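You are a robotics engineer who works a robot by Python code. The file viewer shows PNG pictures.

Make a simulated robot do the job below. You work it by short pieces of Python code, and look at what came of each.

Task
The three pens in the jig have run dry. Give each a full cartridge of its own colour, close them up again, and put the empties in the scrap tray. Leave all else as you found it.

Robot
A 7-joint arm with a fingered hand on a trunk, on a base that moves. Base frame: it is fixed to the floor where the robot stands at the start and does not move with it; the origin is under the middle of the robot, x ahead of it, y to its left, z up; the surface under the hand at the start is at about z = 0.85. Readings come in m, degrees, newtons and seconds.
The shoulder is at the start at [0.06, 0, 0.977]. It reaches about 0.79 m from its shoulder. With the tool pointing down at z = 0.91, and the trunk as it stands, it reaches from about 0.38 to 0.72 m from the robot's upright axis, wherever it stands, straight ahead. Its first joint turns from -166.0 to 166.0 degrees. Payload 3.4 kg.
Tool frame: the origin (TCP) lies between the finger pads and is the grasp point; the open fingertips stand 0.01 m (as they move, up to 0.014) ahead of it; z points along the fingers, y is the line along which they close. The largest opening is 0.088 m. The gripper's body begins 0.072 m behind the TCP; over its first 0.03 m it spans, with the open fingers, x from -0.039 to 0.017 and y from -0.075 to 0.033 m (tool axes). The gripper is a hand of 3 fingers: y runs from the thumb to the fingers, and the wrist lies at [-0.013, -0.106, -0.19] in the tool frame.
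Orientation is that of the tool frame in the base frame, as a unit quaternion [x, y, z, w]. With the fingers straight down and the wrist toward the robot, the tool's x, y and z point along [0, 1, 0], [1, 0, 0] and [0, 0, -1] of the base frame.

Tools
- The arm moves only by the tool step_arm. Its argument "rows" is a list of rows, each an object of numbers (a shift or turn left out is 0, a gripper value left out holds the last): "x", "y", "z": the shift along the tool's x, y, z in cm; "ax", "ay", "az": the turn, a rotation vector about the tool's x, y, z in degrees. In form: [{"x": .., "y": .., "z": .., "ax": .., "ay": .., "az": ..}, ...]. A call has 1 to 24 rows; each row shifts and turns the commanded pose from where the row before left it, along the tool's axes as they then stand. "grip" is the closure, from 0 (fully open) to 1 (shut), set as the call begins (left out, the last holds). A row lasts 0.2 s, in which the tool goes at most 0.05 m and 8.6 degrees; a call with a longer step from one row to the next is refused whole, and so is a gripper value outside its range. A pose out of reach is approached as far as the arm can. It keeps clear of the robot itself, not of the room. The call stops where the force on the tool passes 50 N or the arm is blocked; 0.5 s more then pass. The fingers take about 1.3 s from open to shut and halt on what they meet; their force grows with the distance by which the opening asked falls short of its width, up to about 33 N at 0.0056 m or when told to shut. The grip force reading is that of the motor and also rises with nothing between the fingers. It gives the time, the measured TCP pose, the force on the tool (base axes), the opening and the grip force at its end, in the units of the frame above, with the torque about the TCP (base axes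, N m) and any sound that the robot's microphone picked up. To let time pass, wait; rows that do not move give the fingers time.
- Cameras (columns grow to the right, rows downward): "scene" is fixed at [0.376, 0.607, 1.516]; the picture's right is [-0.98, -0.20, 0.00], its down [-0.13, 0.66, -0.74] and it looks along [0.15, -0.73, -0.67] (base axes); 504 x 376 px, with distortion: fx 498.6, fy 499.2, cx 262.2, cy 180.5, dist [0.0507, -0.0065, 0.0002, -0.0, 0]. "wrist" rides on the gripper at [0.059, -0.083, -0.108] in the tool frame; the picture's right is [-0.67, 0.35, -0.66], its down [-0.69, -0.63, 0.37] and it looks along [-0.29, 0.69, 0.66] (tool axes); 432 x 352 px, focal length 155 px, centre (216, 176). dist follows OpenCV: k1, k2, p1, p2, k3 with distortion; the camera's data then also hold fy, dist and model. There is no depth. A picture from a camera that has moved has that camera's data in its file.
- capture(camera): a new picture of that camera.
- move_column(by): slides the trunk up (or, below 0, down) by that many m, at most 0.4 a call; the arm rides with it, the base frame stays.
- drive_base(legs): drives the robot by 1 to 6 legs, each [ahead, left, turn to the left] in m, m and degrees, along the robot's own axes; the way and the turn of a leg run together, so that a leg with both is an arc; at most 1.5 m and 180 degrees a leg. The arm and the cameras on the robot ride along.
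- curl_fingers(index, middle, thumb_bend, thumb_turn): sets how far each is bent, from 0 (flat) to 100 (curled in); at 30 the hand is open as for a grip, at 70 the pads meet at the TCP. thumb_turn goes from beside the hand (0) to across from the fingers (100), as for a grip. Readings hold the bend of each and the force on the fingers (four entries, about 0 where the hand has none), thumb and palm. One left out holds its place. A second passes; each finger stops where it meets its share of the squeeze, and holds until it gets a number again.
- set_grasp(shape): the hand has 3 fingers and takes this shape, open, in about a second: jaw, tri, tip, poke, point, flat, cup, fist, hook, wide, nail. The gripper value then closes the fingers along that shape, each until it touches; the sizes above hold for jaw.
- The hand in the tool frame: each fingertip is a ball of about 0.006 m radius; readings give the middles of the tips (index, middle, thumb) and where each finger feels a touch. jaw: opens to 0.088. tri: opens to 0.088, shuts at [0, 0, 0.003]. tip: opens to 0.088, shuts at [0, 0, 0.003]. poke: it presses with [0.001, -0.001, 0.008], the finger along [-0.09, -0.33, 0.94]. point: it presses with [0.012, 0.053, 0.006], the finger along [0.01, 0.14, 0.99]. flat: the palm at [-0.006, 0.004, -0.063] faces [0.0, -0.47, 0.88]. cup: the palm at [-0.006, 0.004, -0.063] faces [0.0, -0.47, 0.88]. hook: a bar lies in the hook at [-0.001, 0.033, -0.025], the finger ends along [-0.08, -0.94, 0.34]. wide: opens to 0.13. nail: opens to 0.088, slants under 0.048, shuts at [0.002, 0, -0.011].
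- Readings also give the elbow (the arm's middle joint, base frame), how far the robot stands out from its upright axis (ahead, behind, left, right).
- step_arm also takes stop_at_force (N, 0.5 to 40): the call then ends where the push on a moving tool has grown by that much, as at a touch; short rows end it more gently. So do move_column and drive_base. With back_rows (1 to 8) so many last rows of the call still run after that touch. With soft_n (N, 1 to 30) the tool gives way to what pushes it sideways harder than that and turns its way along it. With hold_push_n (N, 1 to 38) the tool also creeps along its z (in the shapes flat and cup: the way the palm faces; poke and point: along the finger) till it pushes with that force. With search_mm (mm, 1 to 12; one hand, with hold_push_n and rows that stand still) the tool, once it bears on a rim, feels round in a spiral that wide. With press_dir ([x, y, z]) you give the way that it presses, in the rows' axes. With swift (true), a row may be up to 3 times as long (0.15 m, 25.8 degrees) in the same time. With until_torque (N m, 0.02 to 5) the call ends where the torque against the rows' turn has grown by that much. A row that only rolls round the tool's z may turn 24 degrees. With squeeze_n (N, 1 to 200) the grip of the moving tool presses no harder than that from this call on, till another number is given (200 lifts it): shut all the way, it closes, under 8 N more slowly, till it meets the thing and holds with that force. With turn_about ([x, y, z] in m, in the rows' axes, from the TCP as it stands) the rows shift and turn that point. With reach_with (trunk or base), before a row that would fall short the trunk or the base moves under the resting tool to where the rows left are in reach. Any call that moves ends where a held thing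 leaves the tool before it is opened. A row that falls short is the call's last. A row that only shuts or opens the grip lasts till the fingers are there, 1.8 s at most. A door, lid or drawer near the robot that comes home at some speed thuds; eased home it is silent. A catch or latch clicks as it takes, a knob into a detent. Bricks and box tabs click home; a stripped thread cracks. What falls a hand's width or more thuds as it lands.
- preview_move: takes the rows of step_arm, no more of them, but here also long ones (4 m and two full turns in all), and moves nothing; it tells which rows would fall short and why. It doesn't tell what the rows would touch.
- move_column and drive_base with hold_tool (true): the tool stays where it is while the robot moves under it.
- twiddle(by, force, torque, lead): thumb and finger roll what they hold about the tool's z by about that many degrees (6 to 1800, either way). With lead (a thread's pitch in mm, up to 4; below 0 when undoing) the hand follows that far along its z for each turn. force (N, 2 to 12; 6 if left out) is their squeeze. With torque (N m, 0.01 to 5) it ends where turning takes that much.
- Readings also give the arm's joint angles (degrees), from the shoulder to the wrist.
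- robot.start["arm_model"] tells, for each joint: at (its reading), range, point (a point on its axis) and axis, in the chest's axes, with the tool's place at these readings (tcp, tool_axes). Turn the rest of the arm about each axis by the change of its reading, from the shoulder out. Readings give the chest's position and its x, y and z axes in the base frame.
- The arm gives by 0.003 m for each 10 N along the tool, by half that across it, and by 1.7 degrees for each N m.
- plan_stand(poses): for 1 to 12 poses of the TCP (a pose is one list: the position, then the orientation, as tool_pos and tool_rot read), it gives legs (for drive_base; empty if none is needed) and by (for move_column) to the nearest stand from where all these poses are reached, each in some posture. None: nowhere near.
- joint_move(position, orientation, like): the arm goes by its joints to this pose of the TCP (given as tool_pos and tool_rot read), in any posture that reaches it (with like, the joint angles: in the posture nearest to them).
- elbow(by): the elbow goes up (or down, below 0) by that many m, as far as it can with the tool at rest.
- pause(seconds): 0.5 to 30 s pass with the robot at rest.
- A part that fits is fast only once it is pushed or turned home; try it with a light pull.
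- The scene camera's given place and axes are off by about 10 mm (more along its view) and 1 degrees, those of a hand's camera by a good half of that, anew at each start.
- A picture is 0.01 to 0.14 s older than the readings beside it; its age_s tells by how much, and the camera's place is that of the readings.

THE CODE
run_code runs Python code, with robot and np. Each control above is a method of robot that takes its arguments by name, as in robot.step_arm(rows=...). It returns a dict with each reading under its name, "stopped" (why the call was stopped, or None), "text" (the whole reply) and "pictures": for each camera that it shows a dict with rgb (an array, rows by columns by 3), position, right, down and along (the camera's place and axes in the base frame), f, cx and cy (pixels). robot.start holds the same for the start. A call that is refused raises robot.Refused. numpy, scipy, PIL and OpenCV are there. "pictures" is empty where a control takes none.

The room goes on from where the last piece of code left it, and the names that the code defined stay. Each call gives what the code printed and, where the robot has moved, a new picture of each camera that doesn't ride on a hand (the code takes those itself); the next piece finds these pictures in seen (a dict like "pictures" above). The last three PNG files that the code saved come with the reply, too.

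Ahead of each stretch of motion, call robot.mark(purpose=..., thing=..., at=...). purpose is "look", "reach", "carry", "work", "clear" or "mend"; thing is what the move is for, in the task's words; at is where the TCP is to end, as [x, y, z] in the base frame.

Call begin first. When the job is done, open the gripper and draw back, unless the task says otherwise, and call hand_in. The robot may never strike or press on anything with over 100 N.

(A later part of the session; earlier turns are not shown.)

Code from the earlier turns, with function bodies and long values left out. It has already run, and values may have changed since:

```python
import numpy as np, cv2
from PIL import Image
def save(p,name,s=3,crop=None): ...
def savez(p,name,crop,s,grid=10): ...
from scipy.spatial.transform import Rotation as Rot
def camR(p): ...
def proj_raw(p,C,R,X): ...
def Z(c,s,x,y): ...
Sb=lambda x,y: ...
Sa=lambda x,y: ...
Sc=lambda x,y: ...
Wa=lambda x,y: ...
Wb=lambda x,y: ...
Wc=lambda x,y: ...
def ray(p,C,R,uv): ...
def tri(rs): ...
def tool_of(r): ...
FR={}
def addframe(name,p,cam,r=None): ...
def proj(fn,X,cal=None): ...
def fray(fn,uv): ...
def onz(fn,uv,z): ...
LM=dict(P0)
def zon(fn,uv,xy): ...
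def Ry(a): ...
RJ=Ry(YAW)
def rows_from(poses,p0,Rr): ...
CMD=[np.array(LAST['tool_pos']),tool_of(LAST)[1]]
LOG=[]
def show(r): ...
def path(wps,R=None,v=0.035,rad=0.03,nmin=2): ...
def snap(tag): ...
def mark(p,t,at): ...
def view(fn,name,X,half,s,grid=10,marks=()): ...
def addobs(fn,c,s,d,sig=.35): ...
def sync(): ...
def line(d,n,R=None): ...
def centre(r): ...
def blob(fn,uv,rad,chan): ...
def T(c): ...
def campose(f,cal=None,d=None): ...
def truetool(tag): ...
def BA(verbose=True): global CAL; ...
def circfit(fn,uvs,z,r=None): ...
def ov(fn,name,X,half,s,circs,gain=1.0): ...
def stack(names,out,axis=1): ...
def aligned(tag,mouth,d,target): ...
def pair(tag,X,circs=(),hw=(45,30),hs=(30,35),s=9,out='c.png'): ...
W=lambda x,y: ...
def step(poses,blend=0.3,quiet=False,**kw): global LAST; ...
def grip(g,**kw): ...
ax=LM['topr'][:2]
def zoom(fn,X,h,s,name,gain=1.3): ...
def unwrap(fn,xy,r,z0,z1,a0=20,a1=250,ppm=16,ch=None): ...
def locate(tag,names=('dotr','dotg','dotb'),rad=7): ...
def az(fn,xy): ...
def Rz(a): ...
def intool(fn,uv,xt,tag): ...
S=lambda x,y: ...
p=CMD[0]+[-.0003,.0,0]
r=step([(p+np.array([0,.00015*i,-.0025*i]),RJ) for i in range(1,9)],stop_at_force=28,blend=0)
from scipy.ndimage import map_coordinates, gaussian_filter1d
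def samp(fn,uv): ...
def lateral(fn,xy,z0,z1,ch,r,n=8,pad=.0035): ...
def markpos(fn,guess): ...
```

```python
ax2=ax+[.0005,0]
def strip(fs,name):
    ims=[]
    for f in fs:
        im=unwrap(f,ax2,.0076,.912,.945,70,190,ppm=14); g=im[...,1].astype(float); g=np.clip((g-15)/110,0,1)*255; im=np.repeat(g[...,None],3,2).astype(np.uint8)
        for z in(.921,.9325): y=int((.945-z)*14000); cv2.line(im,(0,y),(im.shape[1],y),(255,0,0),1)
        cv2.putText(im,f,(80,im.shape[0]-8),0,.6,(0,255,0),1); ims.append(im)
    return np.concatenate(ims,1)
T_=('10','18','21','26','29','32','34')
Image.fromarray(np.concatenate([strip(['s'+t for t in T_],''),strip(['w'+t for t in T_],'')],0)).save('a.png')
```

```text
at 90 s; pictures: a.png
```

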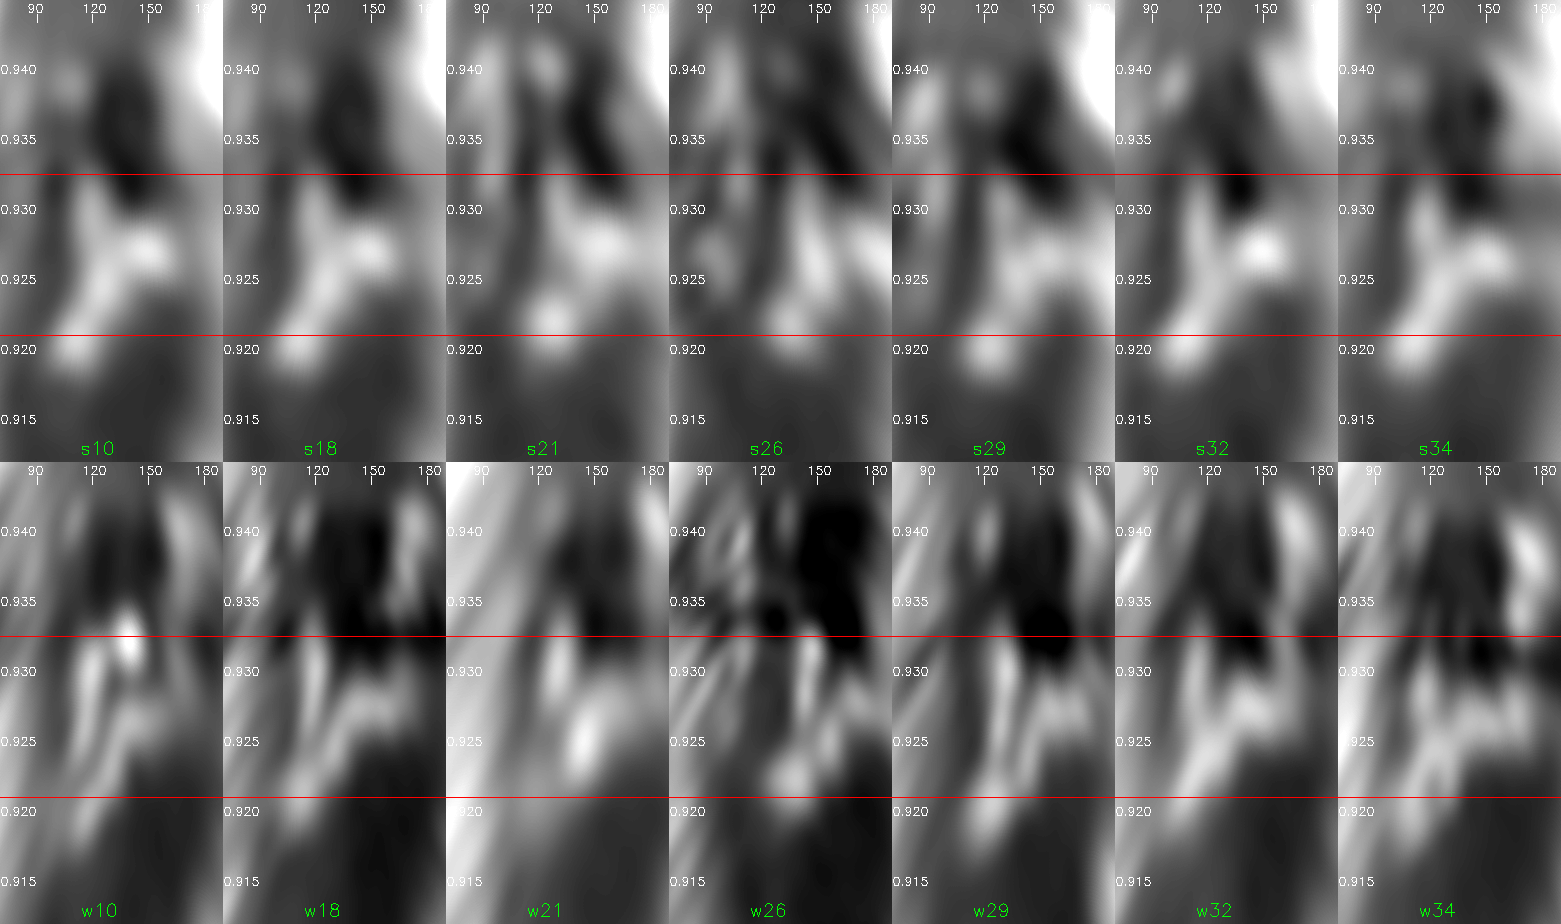

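```python
for t in('11','12','14','15','16','17','24','25','30','33','34','35','36','37'):
    o=[]
    for z0,z1 in((.903,.912),(.944,.952)):
        a=lateral('s'+t,ax2,z0,z1,0,.0075,pad=.005); b=lateral('w'+t,ax2,z0,z1,0,.0075,pad=.005)
        o.append(np.round([a[0]*1000,b[0]*1000,a[1]*1000,b[1]*1000],2))
    print(t,*o)
```

```text
11 [ 0.06 -0.01  7.64  7.69] [1.88 0.84 3.87 5.41]
12 [-0.02  0.02  7.58  8.01] [-0.28 -0.34  6.14  6.21]
14 [ 0.22 -0.13  7.63  7.92] [0.17 2.41 5.62 3.6 ]
15 [0.18 0.07 7.58 7.84] [0.24 2.03 5.97 3.87]
16 [ 0.14 -0.04  7.52  7.92] [0.76 2.61 5.61 3.93]
17 [0.14 0.11 7.61 7.94] [-0.28  1.93  5.88  8.01]
24 [-0.16  0.36  7.52  8.07] [0.52 3.   6.05 4.16]
25 [0.52 0.94 7.71 8.06] [1.37 2.32 6.39 6.05]
30 [0.81 0.35 7.43 7.86] [1.66 0.78 6.34 6.33]
33 [-0.36  0.06  7.57  8.06] [-1.   -0.18  5.91  6.17]
34 [-0.27 -0.28  7.59  7.75] [-0.61 -0.57  5.92  6.19]
35 [0.75 0.6  7.45 7.92] [1.31 0.93 6.12 6.09]
36 [ 0.37 -0.11  7.49  7.92] [0.62 0.02 6.1  6.11]
37 [-0.9  -0.99  7.62  8.05] [-2.12  1.46  5.92  2.96]
at 90 s; pictures: none, as the robot has not moved
```

```python
for n,ch in(('topg',1),('topb',2)):
    print(n,LM[n],[np.round(np.array(lateral(f,LM[n][:2],.902,.914,ch,.0075)[:2])*1000,2) for f in('s0','s10','w10','w13','w29')])
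AX={'r':ax2,'g':LM['topg'][:2]+[.0003,0],'b':LM['topb'][:2]+[.0003,0]}
mark('clear','red pen',[.659,.055,.992])
r=step(path([[.6595,.0552,.990]],RJ,v=.012),blend=0); print(r['fingertips'],r.get('touch'),r['bend'])
CMD[0]=np.array(r['tool_pos'])*.5+CMD[0]*.5
GOFF=np.array([.0005,.0018])
tgt=np.r_[AX['g']+GOFF,.986]
mark('reach','cap of the green pen',tgt)
a=CMD[0].copy()
r=step(path([np.r_[a[:2],1.045],np.r_[tgt[:2],1.045],tgt],RJ,v=.025,rad=.02),grip=.55); print(r['shape'],r['fingertips'])
snap('38'); locate('38',('dotr','dotg','dotb'))
pair('38',np.r_[AX['g'],.97],[(np.r_[AX['g'],1.006],.008),(np.r_[AX['g'],.93],.0083)],(50,35),(35,45),9,'a.png')
```

```text
topg [ 0.6464 -0.0137  1.0197] [array([0.04, 7.24]), array([0.08, 7.29]), array([-0.58,  6.56]), array([-1.58,  5.47]), array([-0.88,  6.36])]
topb [ 0.6344 -0.0826  1.0195] [array([0.16, 7.17]), array([0.24, 7.19]), array([0.27, 7.18]), array([0.24, 7.24]), array([0.14, 7.27])]
t 91.7 pos [0.6604 0.0546 0.9908] cmd [0.6595 0.0552 0.99  ] rot [-0.  -0.2 -0.3] F [0.2, -0.5, 0.2] M [-0.03, -0.01, 0.02] gap 0.0025 gf 0.0 ff [0.0, 0.0, 0.0, 0.0, 0.0, 0.0] stopped stopped in row 4: the held thing left the tool; the commanded pose is now the measured one {}
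[[0.0047, 0.0054, 0.0033], [-0.0084, 0.0059, 0.0014], [-0.0016, -0.0097, 0.0033]] None [70.0, 71.0, 68.0, 100.0]
t 94.3 pos [ 0.6481 -0.0127  0.9875] cmd [ 0.6475 -0.0122  0.9865] rot [ 0.1 -0.1 -0.3] F [1.0, 0.1, 0.3] M [0.03, -0.01, 0.02] gap 0.0393 gf 0.0 ff [0.1, 0.0, 0.1, 0.0, 0.0, 0.1] stopped None {}
jaw [[0.005, 0.0259, 0.0028], [-0.0097, 0.0254, 0.0028], [0.0001, -0.0266, 0.0022]]
38 d [-0.3 -0.1 -0.1 -0.1  0.1  0.4] cost 0.3 [ 0.6478 -0.0128  0.9874]
c1.png w38 (145, 179, 245, 249) 9
c2.png s38 (137, 109, 207, 199) 9
at 94 s; pictures: scene, a.png
```

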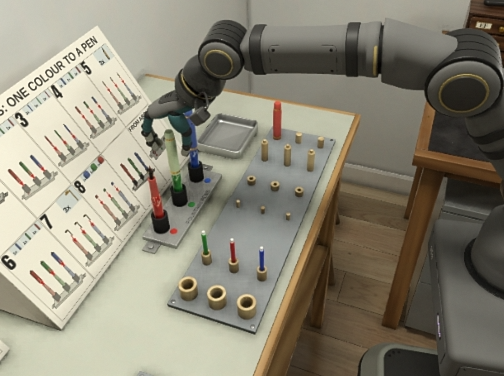

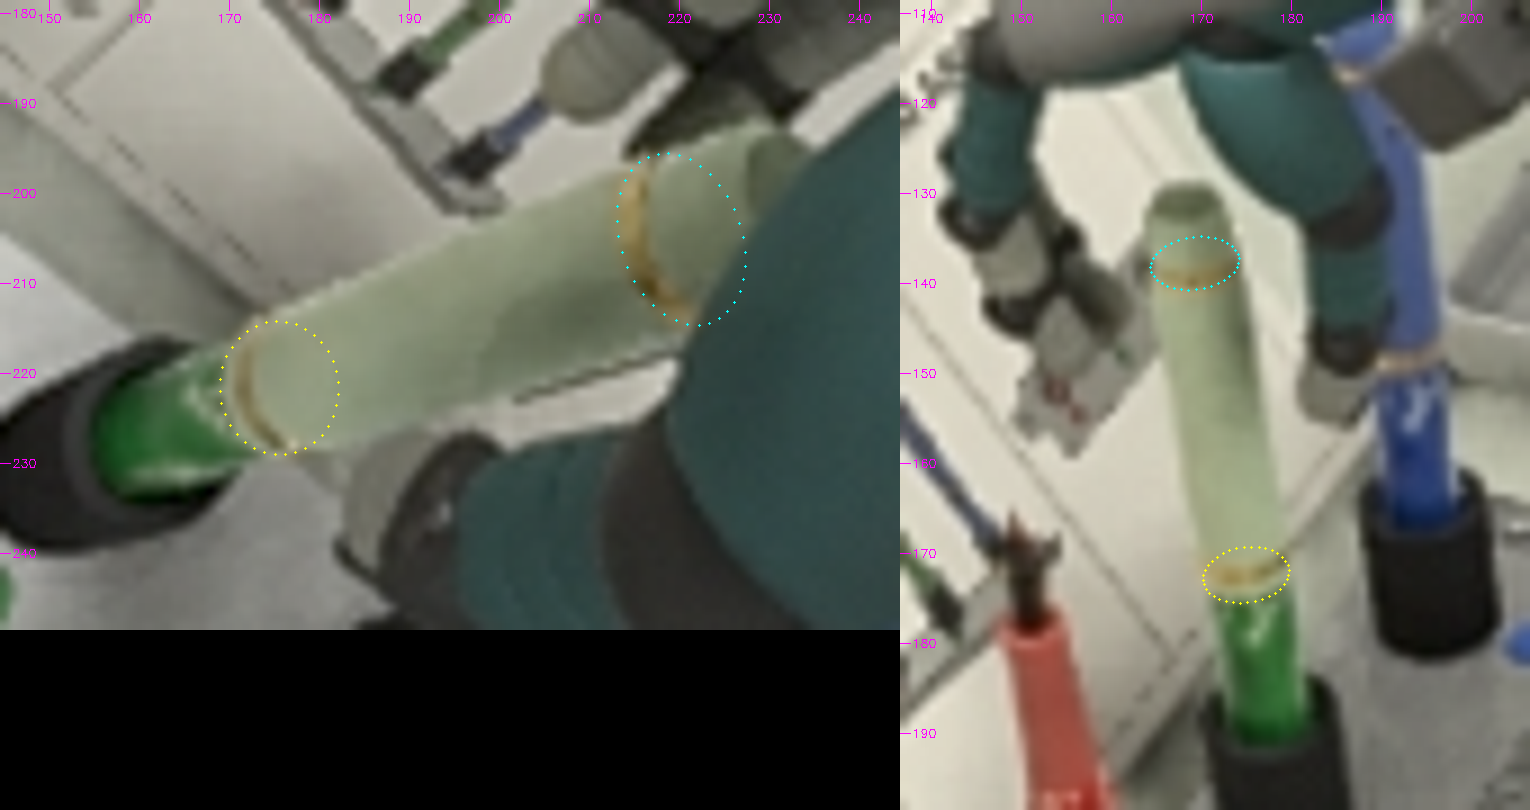

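```python
r=grip(1.0,squeeze_n=20); print(r.get('mean force'),r['fingertips'],r.get('touch'))
mark('work','cap of the green pen',CMD[0]+[0,0,.015])
for k in range(3):
    r=step(line([0,0,.005],2),stop_at_force=10,blend=0)
    if r.get('heard') or r['stopped']: break
print(r['fingertips'],r.get('touch'))
snap('39'); locate('39')
pair('39',np.r_[AX['g'],.97],[(np.r_[AX['g'],1.006],.008),(np.r_[AX['g'],.93],.0083)],(50,35),(35,45),9,'a.png')
```

```text
t 96.4 pos [ 0.647  -0.0126  0.9869] cmd [ 0.6475 -0.0122  0.9865] rot [-0.  -0.2 -0.3] F [-0.8, 0.9, 0.6] M [-0.01, 0.0, 0.01] gap 0.0106 gf 13.7 ff [4.8, 4.4, 0.0, 0.1, 9.9, 0.0] stopped None {}
[-0.08, 0.08, -0.01] [[0.0051, 0.0094, 0.0028], [-0.0104, 0.0104, 0.0035], [0.0014, -0.013, 0.003]] [[0.0032, 0.0071, 0.0035], [-0.0074, 0.0074, 0.0032], [-0.0007, -0.0097, 0.003]]
t 97.5 pos [ 0.6474 -0.0117  0.9869] cmd [ 0.6475 -0.0122  0.9915] rot [ 0.2 -0.  -0.1] F [0.0, 4.2, -5.2] M [0.01, -0.02, 0.05] gap 0.0092 gf 20.0 ff [12.8, 8.4, 0.0, 0.0, 16.7, 0.0] stopped None {}
t 98.2 pos [ 0.6477 -0.0121  0.9955] cmd [ 0.6475 -0.0122  0.9965] rot [ 0.1 -0.1 -0.3] F [0.1, 1.2, -0.4] M [-0.01, 0.01, 0.0] gap 0.0092 gf 20.0 ff [12.9, 9.4, 0.1, 0.0, 18.1, 0.1] stopped None {'heard': 'pop'}
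[[0.0018, 0.0092, 0.0018], [-0.0104, 0.0104, 0.0035], [0.0007, -0.0117, 0.0024]] [[0.0006, 0.0058, 0.0028], [-0.0092, 0.0067, 0.0032], [0.0002, -0.0093, 0.0024]]
39 d [-0.9 -0.1 -0.8  0.   0.2  0.1] cost 1.1 [ 0.6468 -0.0122  0.9947]
c1.png w39 (140, 181, 240, 251) 9
c2.png s39 (137, 109, 207, 199) 9
at 98 s; pictures: scene, a.png
```

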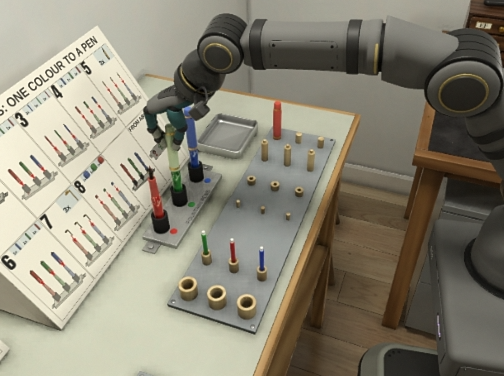

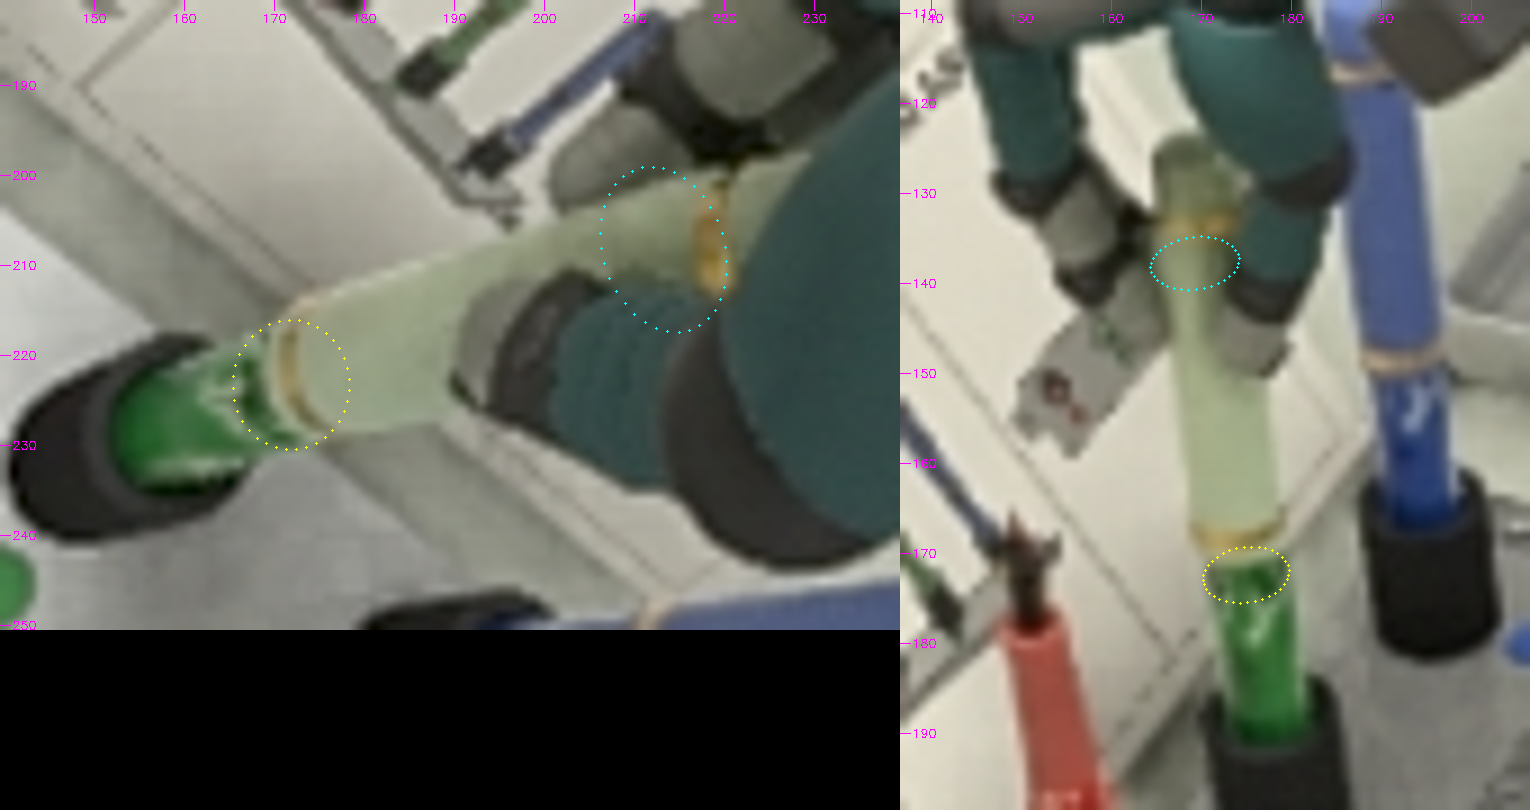

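```python
a=CMD[0].copy(); tgt=np.r_[LM['kp3'][:2],0.9445]+[0.0005,.0015,0]
mark('carry','cap of the green pen',tgt-[0,0,.032])
r=step(path([np.r_[a[:2],1.072]],RJ,v=.02),blend=0,quiet=True)
Rh=Rot.from_rotvec([-2,-1,0],degrees=True).as_matrix()@RJ
r=step(path([[.57,-.04,1.08],np.r_[tgt[:2],1.03],tgt],Rh,v=.045,rad=[.05,.06]))
snap('40'); print(r['fingertips'],r.get('touch'))
zb=r['tool_pos'][2]-.0565
pair('40',LM['kp3']+[0,0,.005],[(LM['kp3'],.0068),(np.r_[LM['kp3'][:2],.8565],.0068),(np.r_[LM['kp3'][:2],zb],.0085)],(25,22),(18,22),15)
pair('40',LM['kp3']+[0,0,.04],[(np.r_[LM['kp3'][:2],zb+.076],.008),(np.r_[LM['kp3'][:2],zb],.0085)],(45,30),(22,36),10,'a.png')
```

```text
t 103.3 pos [ 0.4045 -0.2248  0.9443] cmd [ 0.4063 -0.2239  0.9444] rot [-1.9 -1.1 -0.1] F [0.5, 0.8, -0.5] M [-0.01, 0.04, 0.04] gap 0.0101 gf 14.2 ff [4.8, 10.2, 0.1, 0.0, 12.6, 0.0] stopped None {}
[[0.006, 0.0077, 0.0031], [-0.0092, 0.0108, 0.0034], [0.001, -0.0112, 0.0021]] [[0.0021, 0.0059, 0.0027], [-0.0075, 0.0083, 0.0026], [-0.0004, -0.0079, 0.0021]]
c1.png w40 (148, 197, 198, 241) 15
c2.png s40 (302, 114, 338, 158) 15
c1.png w40 (146, 183, 236, 243) 10
c2.png s40 (300, 86, 344, 158) 10
at 103 s; pictures: scene, c.png, a.png
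```

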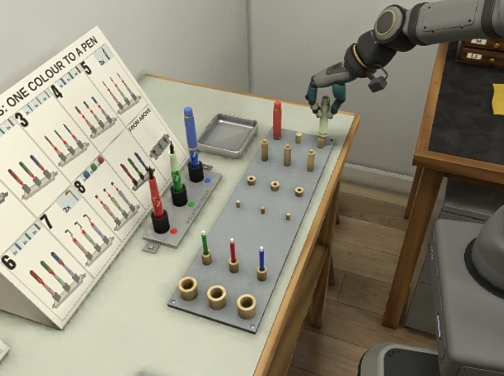

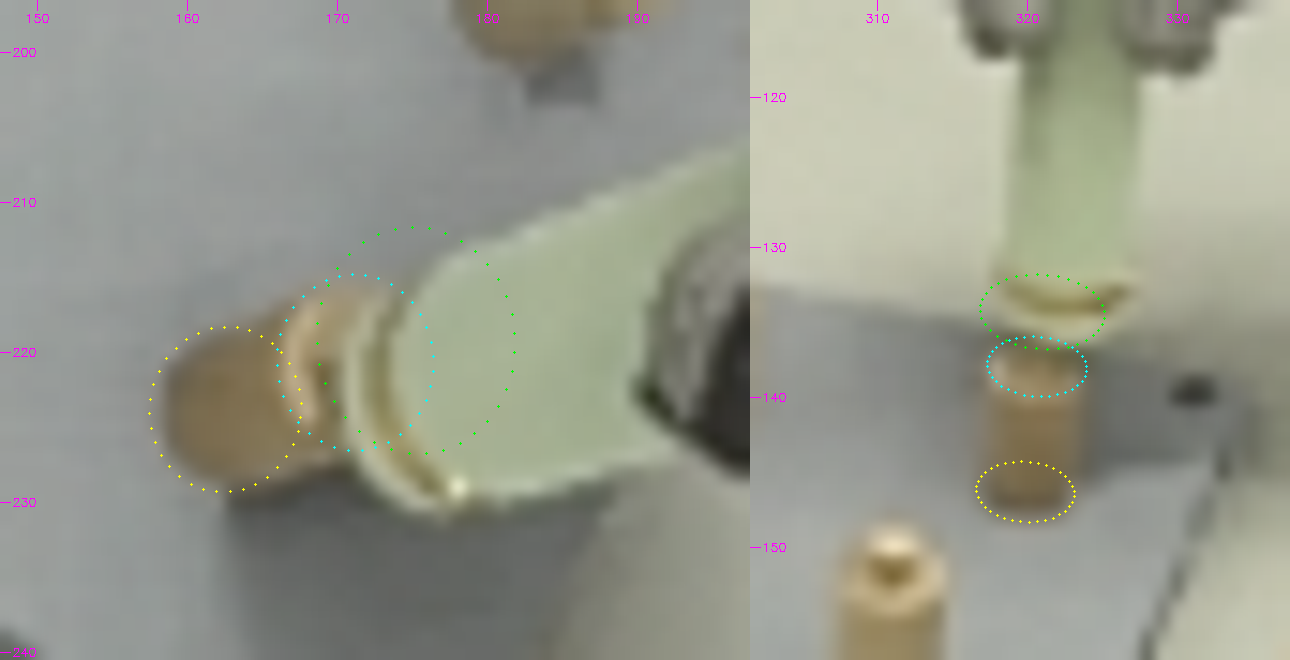

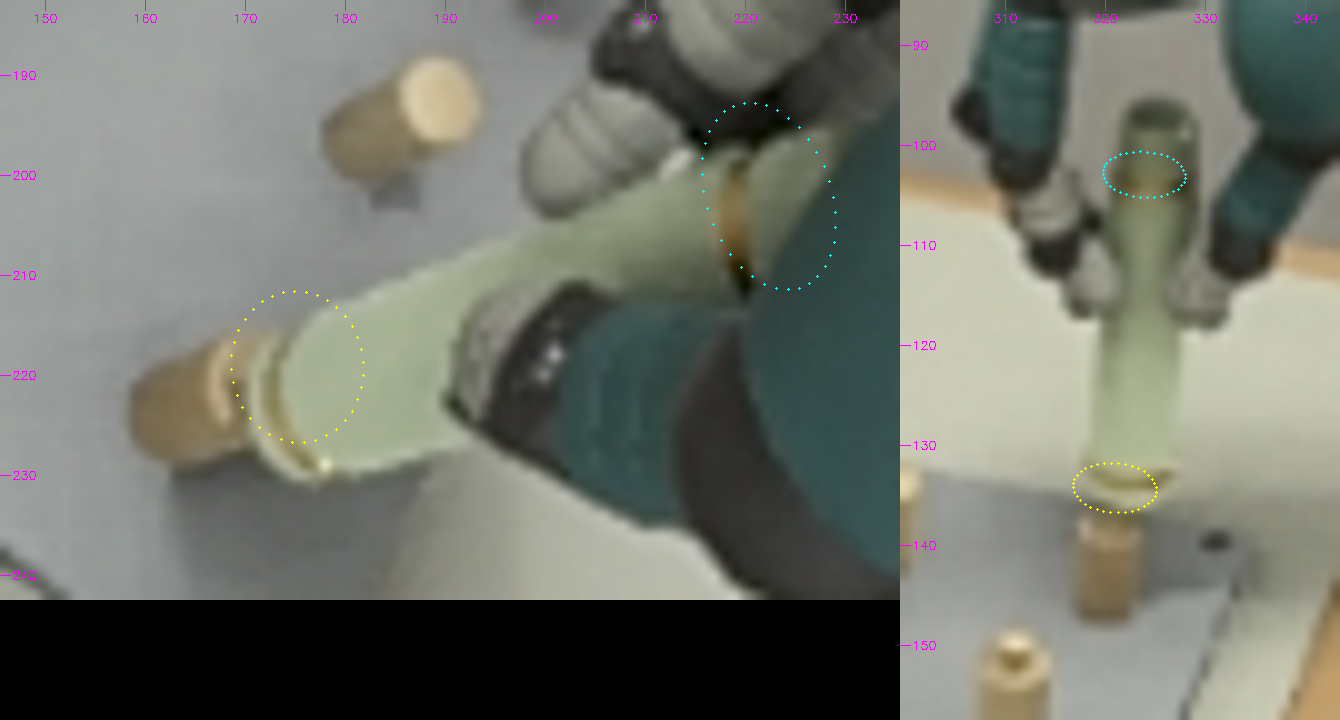

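```python
W=lambda x,y:Z((148,197),15,x,y); S=lambda x,y:Z((302,114),15,x-750,y)
m=circfit('w40',[W(342,390),W(355,450),W(395,500),W(450,521),W(360,320),W(400,272)],zb,.0085); print('cap w',m)
print('cap s',circfit('s40',[S(1003,305),S(1025,332),S(1065,342),S(1110,332),S(1133,300)],zb,.0085))
pg=circfit('w40',[W(284,360),W(298,312),W(295,412),W(345,283)],LM['kp3'][2],.0066); print('peg w',pg)
print('peg w bottom',circfit('w40',[W(162,410),W(180,355),W(185,470),W(230,492),W(225,333)],.8565,.0066))
print('peg s',circfit('s40',[S(984,370),S(1033,393),S(1085,370)],LM['kp3'][2],.0066))
W=lambda x,y:Z((146,183),10,x,y); S=lambda x,y:Z((300,86),10,x-900,y)
t=circfit('w40',[W(738,168),W(733,210),W(738,255),W(745,285)],zb+.0775,.0080); print('clip w',t)
print('top s',onz('s40',S(1157,115),zb+.0895), LM['kp3'])
```

```text
cap w (array([ 0.4038, -0.2284]), 0.0085, np.float64(1.06))
cap s (array([ 0.4034, -0.2273]), 0.0085, np.float64(0.68))
peg w (array([ 0.4064, -0.2254]), 0.0066, np.float64(0.11))
peg w bottom (array([ 0.4068, -0.2258]), 0.0066, np.float64(0.2))
peg s (array([ 0.407 , -0.2254]), 0.0066, np.float64(0.46))
clip w (array([ 0.4034, -0.2278]), 0.008, np.float64(0.33))
top s [ 0.4052 -0.2253  0.9773] [ 0.4065 -0.225   0.8784]
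at 103 s; pictures: none, as the robot has not moved
```

```python
p=CMD[0]+[.0028,.0025,-.003]
mark('carry','cap of the green pen',p-[0,0,.029])
r=step(path([p],Rh,nmin=2)+[(p-[0,0,.004*i],Rh) for i in range(1,10)],stop_at_force=3.0)
snap('41'); pair('41',LM['kp3']+[0,0,.02],[(np.r_[LM['kp3'][:2],.8565],.0085)],(45,30),(22,30),11); print(r['fingertips'],r.get('touch'))
```

```text
t 106.1 pos [ 0.4093 -0.2201  0.9125] cmd [ 0.4091 -0.2214  0.9125] rot [-1.9 -1.1 -0.1] F [-0.2, -0.6, 0.5] M [0.0, -0.03, 0.0] gap 0.0105 gf 15.6 ff [5.1, 12.5, 0.1, 0.0, 14.5, 0.1] stopped stopped in row 11: the force on the tool changed by as much as was asked; the commanded pose now lies on the row's line, as far along as the tool got {}
c1.png w41 (154, 186, 244, 246) 11
c2.png s41 (299, 100, 343, 160) 11
[[0.005, 0.0071, 0.0024], [-0.0073, 0.0109, 0.0024], [0.0014, -0.0121, 0.0021]] [[0.0027, 0.0056, 0.002], [-0.0073, 0.0082, 0.0023], [-0.0012, -0.0089, 0.0013]]
at 106 s; pictures: scene, c.png
```

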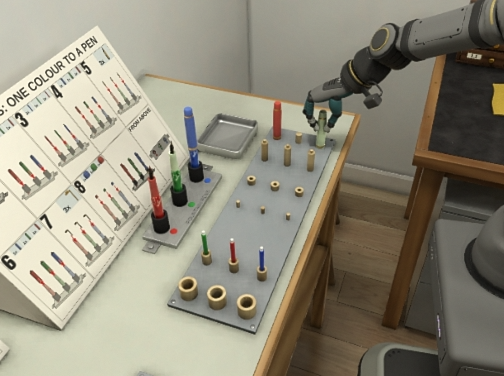

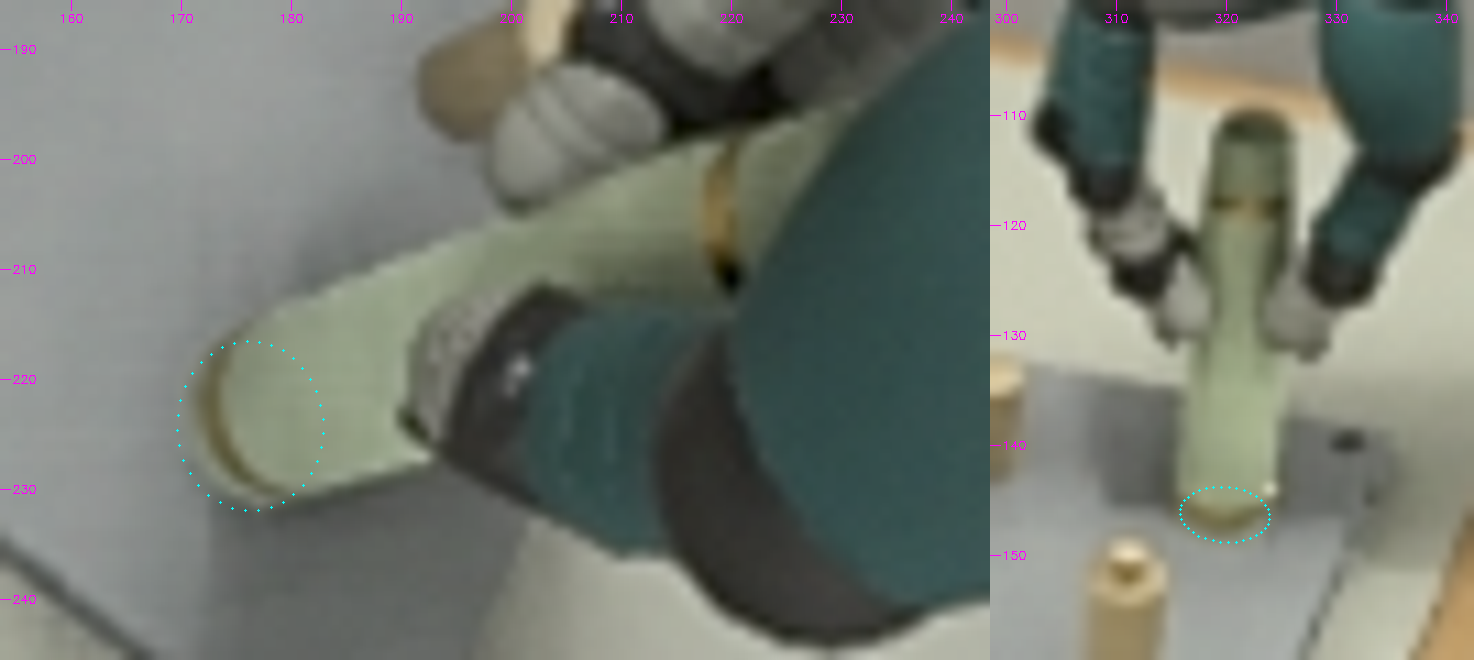

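```python
GCAP=(CMD[0].copy(),Rh)
mark('clear','cap of the green pen',CMD[0]+[0,0,.08])
grip(.62)
tgt=np.r_[AX['g']+[.0006,-.001],0.974]
a=CMD[0].copy()
mark('reach','grip section of the green pen',tgt)
r=step(path([np.r_[a[:2],1.02],[.56,-.04,1.04]],RJ,v=.045,rad=[.06]))
r=robot.set_grasp(shape='tip'); LAST=r
r=step(path([np.r_[tgt[:2],1.04],tgt],RJ,v=.025,rad=[.02]),grip=.68); print(r['fingertips'],r.get('touch'),r['bend'])
snap('42'); locate('42')
pair('42',np.r_[AX['g'],.97],[(np.r_[AX['g'],.978],.0055),(np.r_[AX['g'],.932],.0077)],(40,28),(25,35),11,'a.png')
```

```text
t 107.7 pos [ 0.4095 -0.2202  0.9124] cmd [ 0.4091 -0.2214  0.9125] rot [-1.9 -1.1 -0.1] F [0.1, -0.7, -0.2] M [-0.01, -0.02, 0.01] gap 0.0323 gf 0.0 ff [0.1, 0.0, 0.0, 0.0, 0.0, 0.1] stopped None {}
t 110.5 pos [ 0.5604 -0.0392  1.0408] cmd [ 0.5601 -0.0398  1.0402] rot [-0.  -0.3 -0.3] F [-0.3, -0.6, 1.1] M [0.02, 0.02, 0.03] gap 0.0323 gf 0.1 ff [0.0, 0.1, 0.1, 0.0, 0.0, 0.0] stopped None {}
t 113.8 pos [ 0.6476 -0.0167  0.9747] cmd [ 0.6474 -0.0153  0.9742] rot [-0.  -0.3 -0.3] F [-0.2, 0.3, 0.0] M [-0.02, 0.05, 0.04] gap 0.0263 gf 0.1 ff [0.1, 0.1, 0.0, 0.1, 0.1, 0.0] stopped None {}
[[0.0, 0.0192, 0.0043], [-0.0069, -0.0034, -0.0398], [-0.0001, -0.0206, 0.0023]] None [57.0, 93.0, 58.0, 100.0]
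42 d [-0.1  0.  -0.4  0.1  0.   0. ] cost 0.4 [ 0.6475 -0.0167  0.9743]
c1.png w42 (161, 181, 241, 237) 11
c2.png s42 (147, 119, 197, 189) 11
at 114 s; pictures: scene, a.png
```

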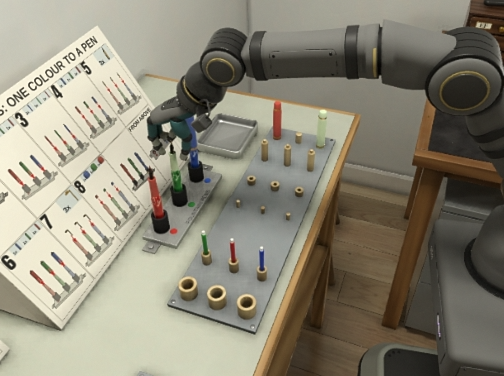

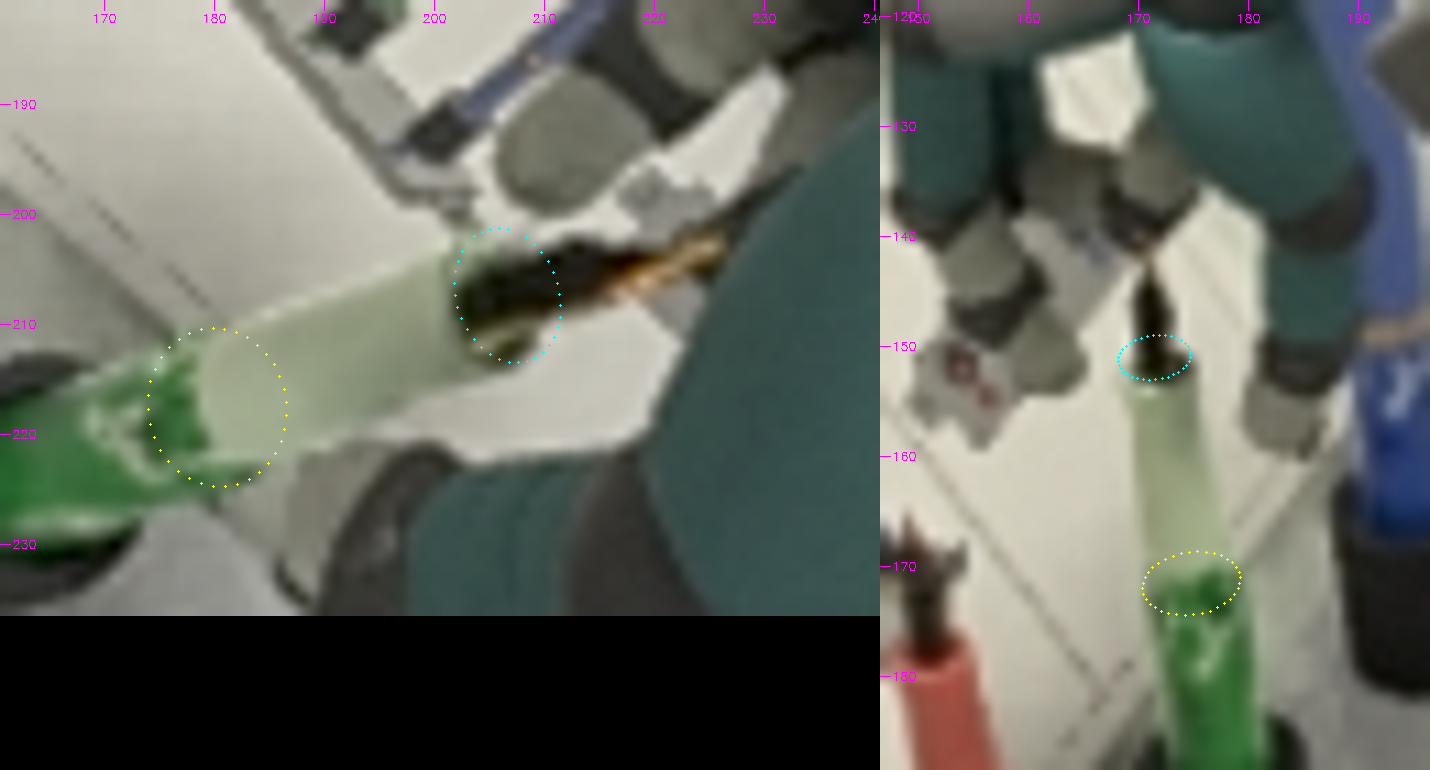

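```python
CMD[0]=np.array([.6475,-.0165,.9744])
r=step(path([np.r_[AX['g']+[.0005,-.0003],.9755]],RJ),grip=.78,blend=0); print(r['fingertips'],r.get('touch'),r['bend'])
snap('43')
mark('work','grip section of the green pen',CMD[0])
r=robot.twiddle(by=-90,force=10); LAST=r; LOG.append(r); print(r['text'])
snap('44'); locate('44')
for t,o in(('43','a.png'),('44','b.png')): pair(t,np.r_[AX['g'],.97],[],(40,28),(25,35),11,o)
```

```text
t 114.8 pos [ 0.6478 -0.0143  0.9753] cmd [ 0.6472 -0.014   0.9755] rot [ 0.1 -0.2 -0.3] F [-1.0, -0.4, 1.0] M [0.04, 0.01, 0.0] gap 0.0171 gf 0.1 ff [0.8, 0.4, 0.0, 0.0, 0.7, 0.0] stopped None {}
[[0.0007, 0.0098, 0.0018], [-0.007, -0.0035, -0.0416], [0.0016, -0.0118, 0.0015]] [[0.0003, 0.0059, 0.0017], [-0.0032, 0.004, -0.0255], [-0.0006, -0.0068, 0.001]] [67.0, 94.0, 62.0, 100.0]
clock: 127.6
tool_pos: [0.6469, -0.013, 0.9767]
tool_rot: [0.764, 0.645, 0.002, 0.002]
wrist_force: [0.6, 0.0, 0.3]
mean force: [-0.28, -0.03, -0.17]
moment: [0.01, 0.03, 0.04]
finger_gap: 0.0214
grasp_force: 0.2
shape: tip
bend: [63.0, 95.0, 61.0, 100.0]
finger forces: [0.0, 0.4, 0.0, 0.0, 0.0, 0.1]
fingertips: [[0.0014, 0.0143, 0.0036], [-0.0079, -0.0029, -0.0419], [-0.0014, -0.0161, 0.0023]]
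joint angles: [-3.2, 32.3, -6.7, 66.6, -2.1, 44.5, 9.4]
elbow: [0.2292, 0.0054, 1.1782]
trunk travel left (down, up): [-0.45, 0.14]
robot x, y, heading: [0.003, 0.0019, -0.1]
stands out: [0.686, 0.245, 0.239, 0.237]
chest position: [0.0004, 0.0005, 0.9775]
chest axes: [[1.0, -0.0001, 0.0], [0.0001, 1.0, -0.0005], [0.0, 0.0005, 1.0]]
fingers rolled: -90.0
strokes: 5
44 d [-0.3  0.7 -0.6  0.2  0.1  0.4] cost 1.0 [ 0.6466 -0.0123  0.9761]
c1.png w43 (161, 183, 241, 239) 11
c2.png s43 (147, 119, 197, 189) 11
c1.png w44 (162, 182, 242, 238) 11
c2.png s44 (147, 119, 197, 189) 11
at 128 s; pictures: scene, a.png, b.png
```

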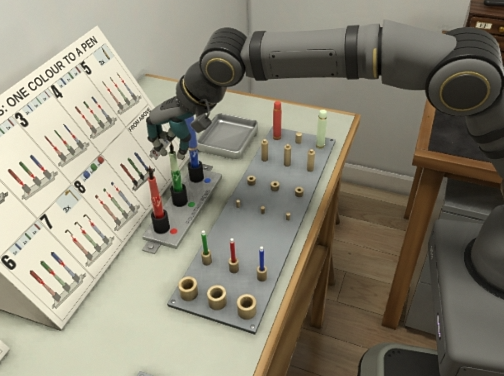

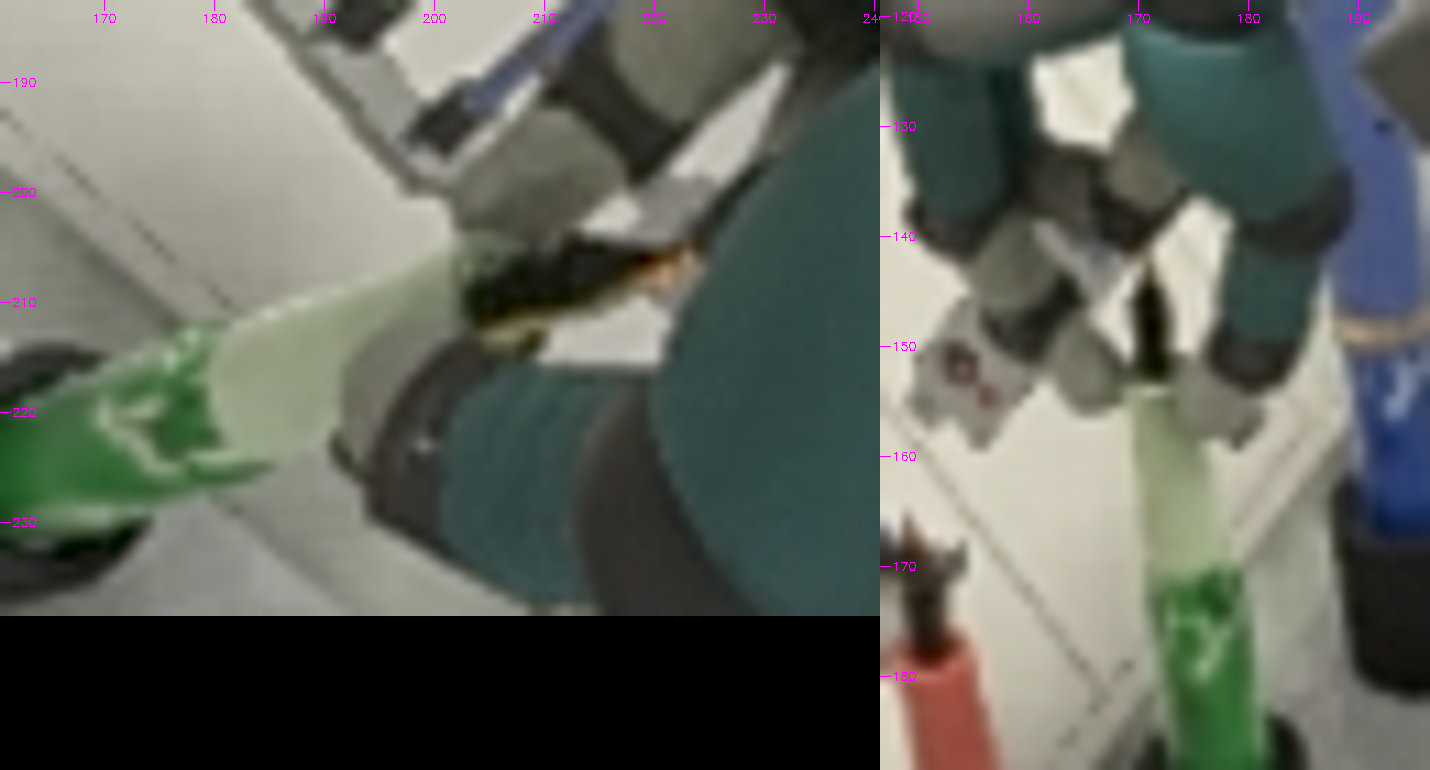

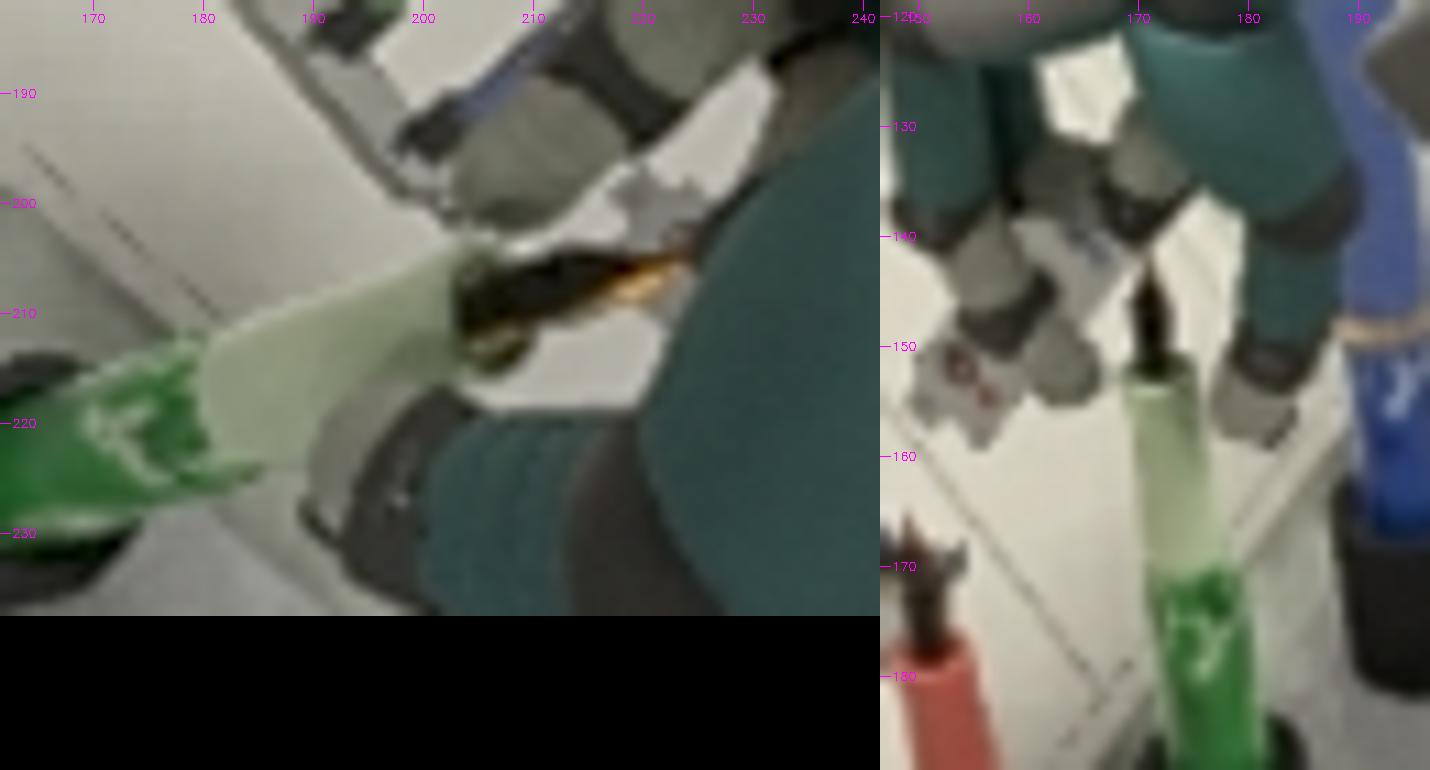

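```python
def meanM(n=4):
    global LAST
    M=[];F=[]
    for i in range(n):
        r=robot.pause(seconds=.5); M.append(r['moment']); F.append(r.get('mean force',r['wrist_force'])); LAST=r
        if r.get('heard'): print('HEARD',r['heard'])
    return np.mean(M,0),np.mean(F,0)
CMD[0]=np.array([.6468,-.0126,.9764])
r=step(path([np.r_[AX['g']+[.0003,-.0002],.974]],RJ),blend=0,quiet=True)
r=grip(1.0,squeeze_n=16); print(r['fingertips'],r.get('touch'),r['bend'])
p=CMD[0].copy()
for a in(12,24,36):
    r=step([(p,Rz(a-6)@RJ),(p,Rz(a)@RJ)],blend=0,until_torque=.3); print(a,meanM(3),r['fingertips'],r.get('touch'))
    snap('45_%d'%a)
    if r['stopped'] or abs(r['fingertips'][2][0]-r['fingertips'][0][0])>.008: break
pair('45_%d'%a,np.r_[AX['g'],.97],[],(40,28),(25,35),11,'a.png')
```

```text
t 129.8 pos [ 0.6474 -0.0161  0.9734] cmd [ 0.647  -0.0139  0.974 ] rot [ 0.1 -0.2 -0.3] F [-2.0, 0.5, -0.6] M [0.02, 0.03, -0.05] gap 0.0053 gf 7.2 ff [10.5, 0.0, 0.0, 0.0, 12.5, 0.0] stopped None {}
[[0.0022, 0.0093, 0.0028], [-0.0067, -0.0025, -0.0455], [0.0007, -0.0104, 0.0029]] [[0.0016, 0.006, 0.0028], None, [0.0008, -0.0058, 0.0029]] [67.0, 97.0, 68.0, 100.0]
t 131.0 pos [ 0.6462 -0.0135  0.9741] cmd [ 0.647  -0.0139  0.974 ] rot [ 0.1 -0.1 12. ] F [-1.3, 3.0, -0.3] M [0.03, -0.03, 0.0] gap 0.0045 gf 13.6 ff [14.2, 0.0, 0.0, 0.0, 15.6, 0.0] stopped None {}
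12 (array([0.0067, 0.    , 0.0167]), array([-1.0867,  3.22  , -0.2133])) [[0.0024, 0.008, 0.003], [-0.0067, -0.0021, -0.0503], [0.0007, -0.0104, 0.0029]] [[0.0015, 0.006, 0.003], None, [0.0002, -0.0065, 0.0026]]
t 133.4 pos [ 0.6472 -0.0147  0.9741] cmd [ 0.647  -0.0139  0.974 ] rot [ 0.1 -0.2 23.9] F [-2.3, 3.2, 0.3] M [0.02, -0.03, -0.06] gap 0.0048 gf 16.3 ff [14.2, 0.0, 0.0, 0.0, 16.0, 0.1] stopped None {}
24 (array([ 0.02  ,  0.0067, -0.0467]), array([-2.3667,  3.9267,  0.1133])) [[0.0008, 0.0083, 0.0036], [-0.0067, -0.0021, -0.0503], [0.0034, -0.0097, 0.0027]] [[0.0001, 0.0047, 0.0035], None, [0.0014, -0.0063, 0.0034]]
t 135.9 pos [ 0.645  -0.0102  0.9734] cmd [ 0.647  -0.0139  0.974 ] rot [ 0.2 -0.3 36. ] F [-8.6, 9.1, 0.3] M [-0.01, 0.03, 0.01] gap 0.0034 gf 16.1 ff [10.3, 0.0, 0.0, 0.0, 15.3, 0.0] stopped None {}
36 (array([0.0267, 0.0333, 0.0067]), array([-3.73  ,  9.16  ,  0.0067])) [[0.0012, 0.0039, 0.0024], [-0.0067, -0.0021, -0.0503], [0.0011, -0.0066, 0.0034]] [[-0.0021, 0.0016, 0.0035], None, [-0.0011, -0.0038, 0.0031]]
c1.png w45_36 (164, 187, 244, 243) 11
c2.png s45_36 (147, 119, 197, 189) 11
at 137 s; pictures: scene, a.png
```

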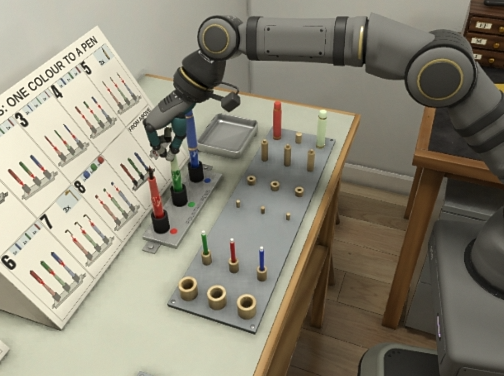

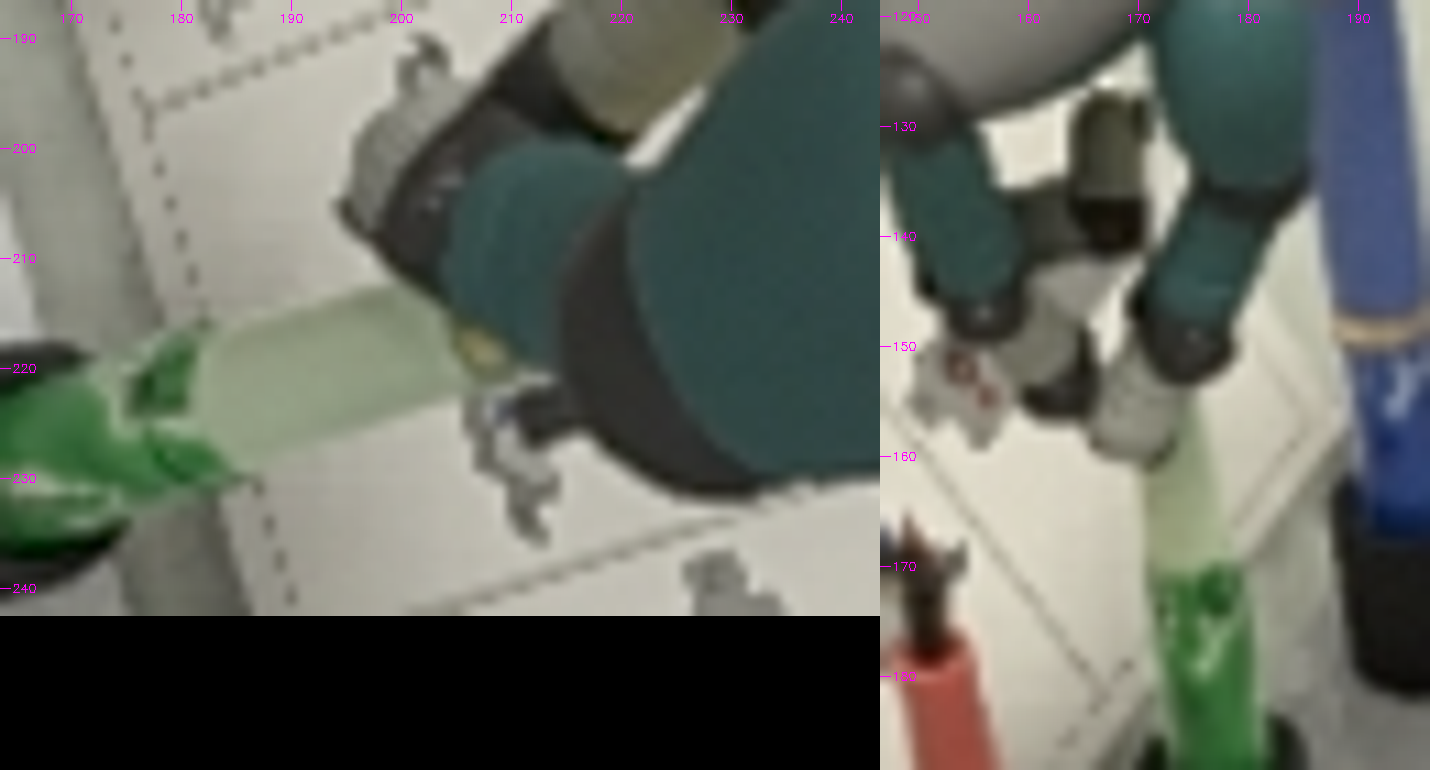

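```python
mark('mend','grip section of the green pen',CMD[0])
r=grip(.66); print(r['fingertips'],r.get('touch'))
r=step(path([np.r_[AX['g']+[.0003,-.001],.990]],RJ,nmin=5),blend=0)
snap('46'); locate('46')
pair('46',np.r_[AX['g'],.97],[],(40,28),(25,35),11,'a.png')
Image.fromarray(np.concatenate([FR[f]['p']['rgb'][134:184,160:186] for f in('s42','s44','s45_12','s45_24','s46')],1)).resize((130*12,50*12),Image.BICUBIC).save('b.png')
```

```text
t 139.8 pos [ 0.6498 -0.0075  0.9737] cmd [ 0.647  -0.0139  0.974 ] rot [ 0.5 -0.4 36.2] F [0.1, -0.1, 0.3] M [-0.01, 0.0, -0.01] gap 0.0317 gf 0.0 ff [0.1, 0.0, 0.1, 0.0, 0.1, 0.1] stopped None {}
[[0.0006, 0.0204, 0.0028], [-0.0067, -0.0027, -0.0394], [-0.0013, -0.0227, 0.0019]] None
t 141.9 pos [ 0.6473 -0.0149  0.9882] cmd [ 0.647  -0.0147  0.99  ] rot [ 0.4 -0.3  0. ] F [0.1, 0.0, -0.7] M [0.02, -0.02, -0.01] gap 0.0314 gf 0.0 ff [0.0, 0.0, 0.0, 0.0, 0.0, 0.1] stopped None {}
46 d [-1.   0.9 -0.9  0.3  0.2  0.1] cost 1.5 [ 0.6463 -0.014   0.9873]
c1.png w46 (153, 186, 233, 242) 11
c2.png s46 (147, 119, 197, 189) 11
at 142 s; pictures: scene, a.png, b.png
```

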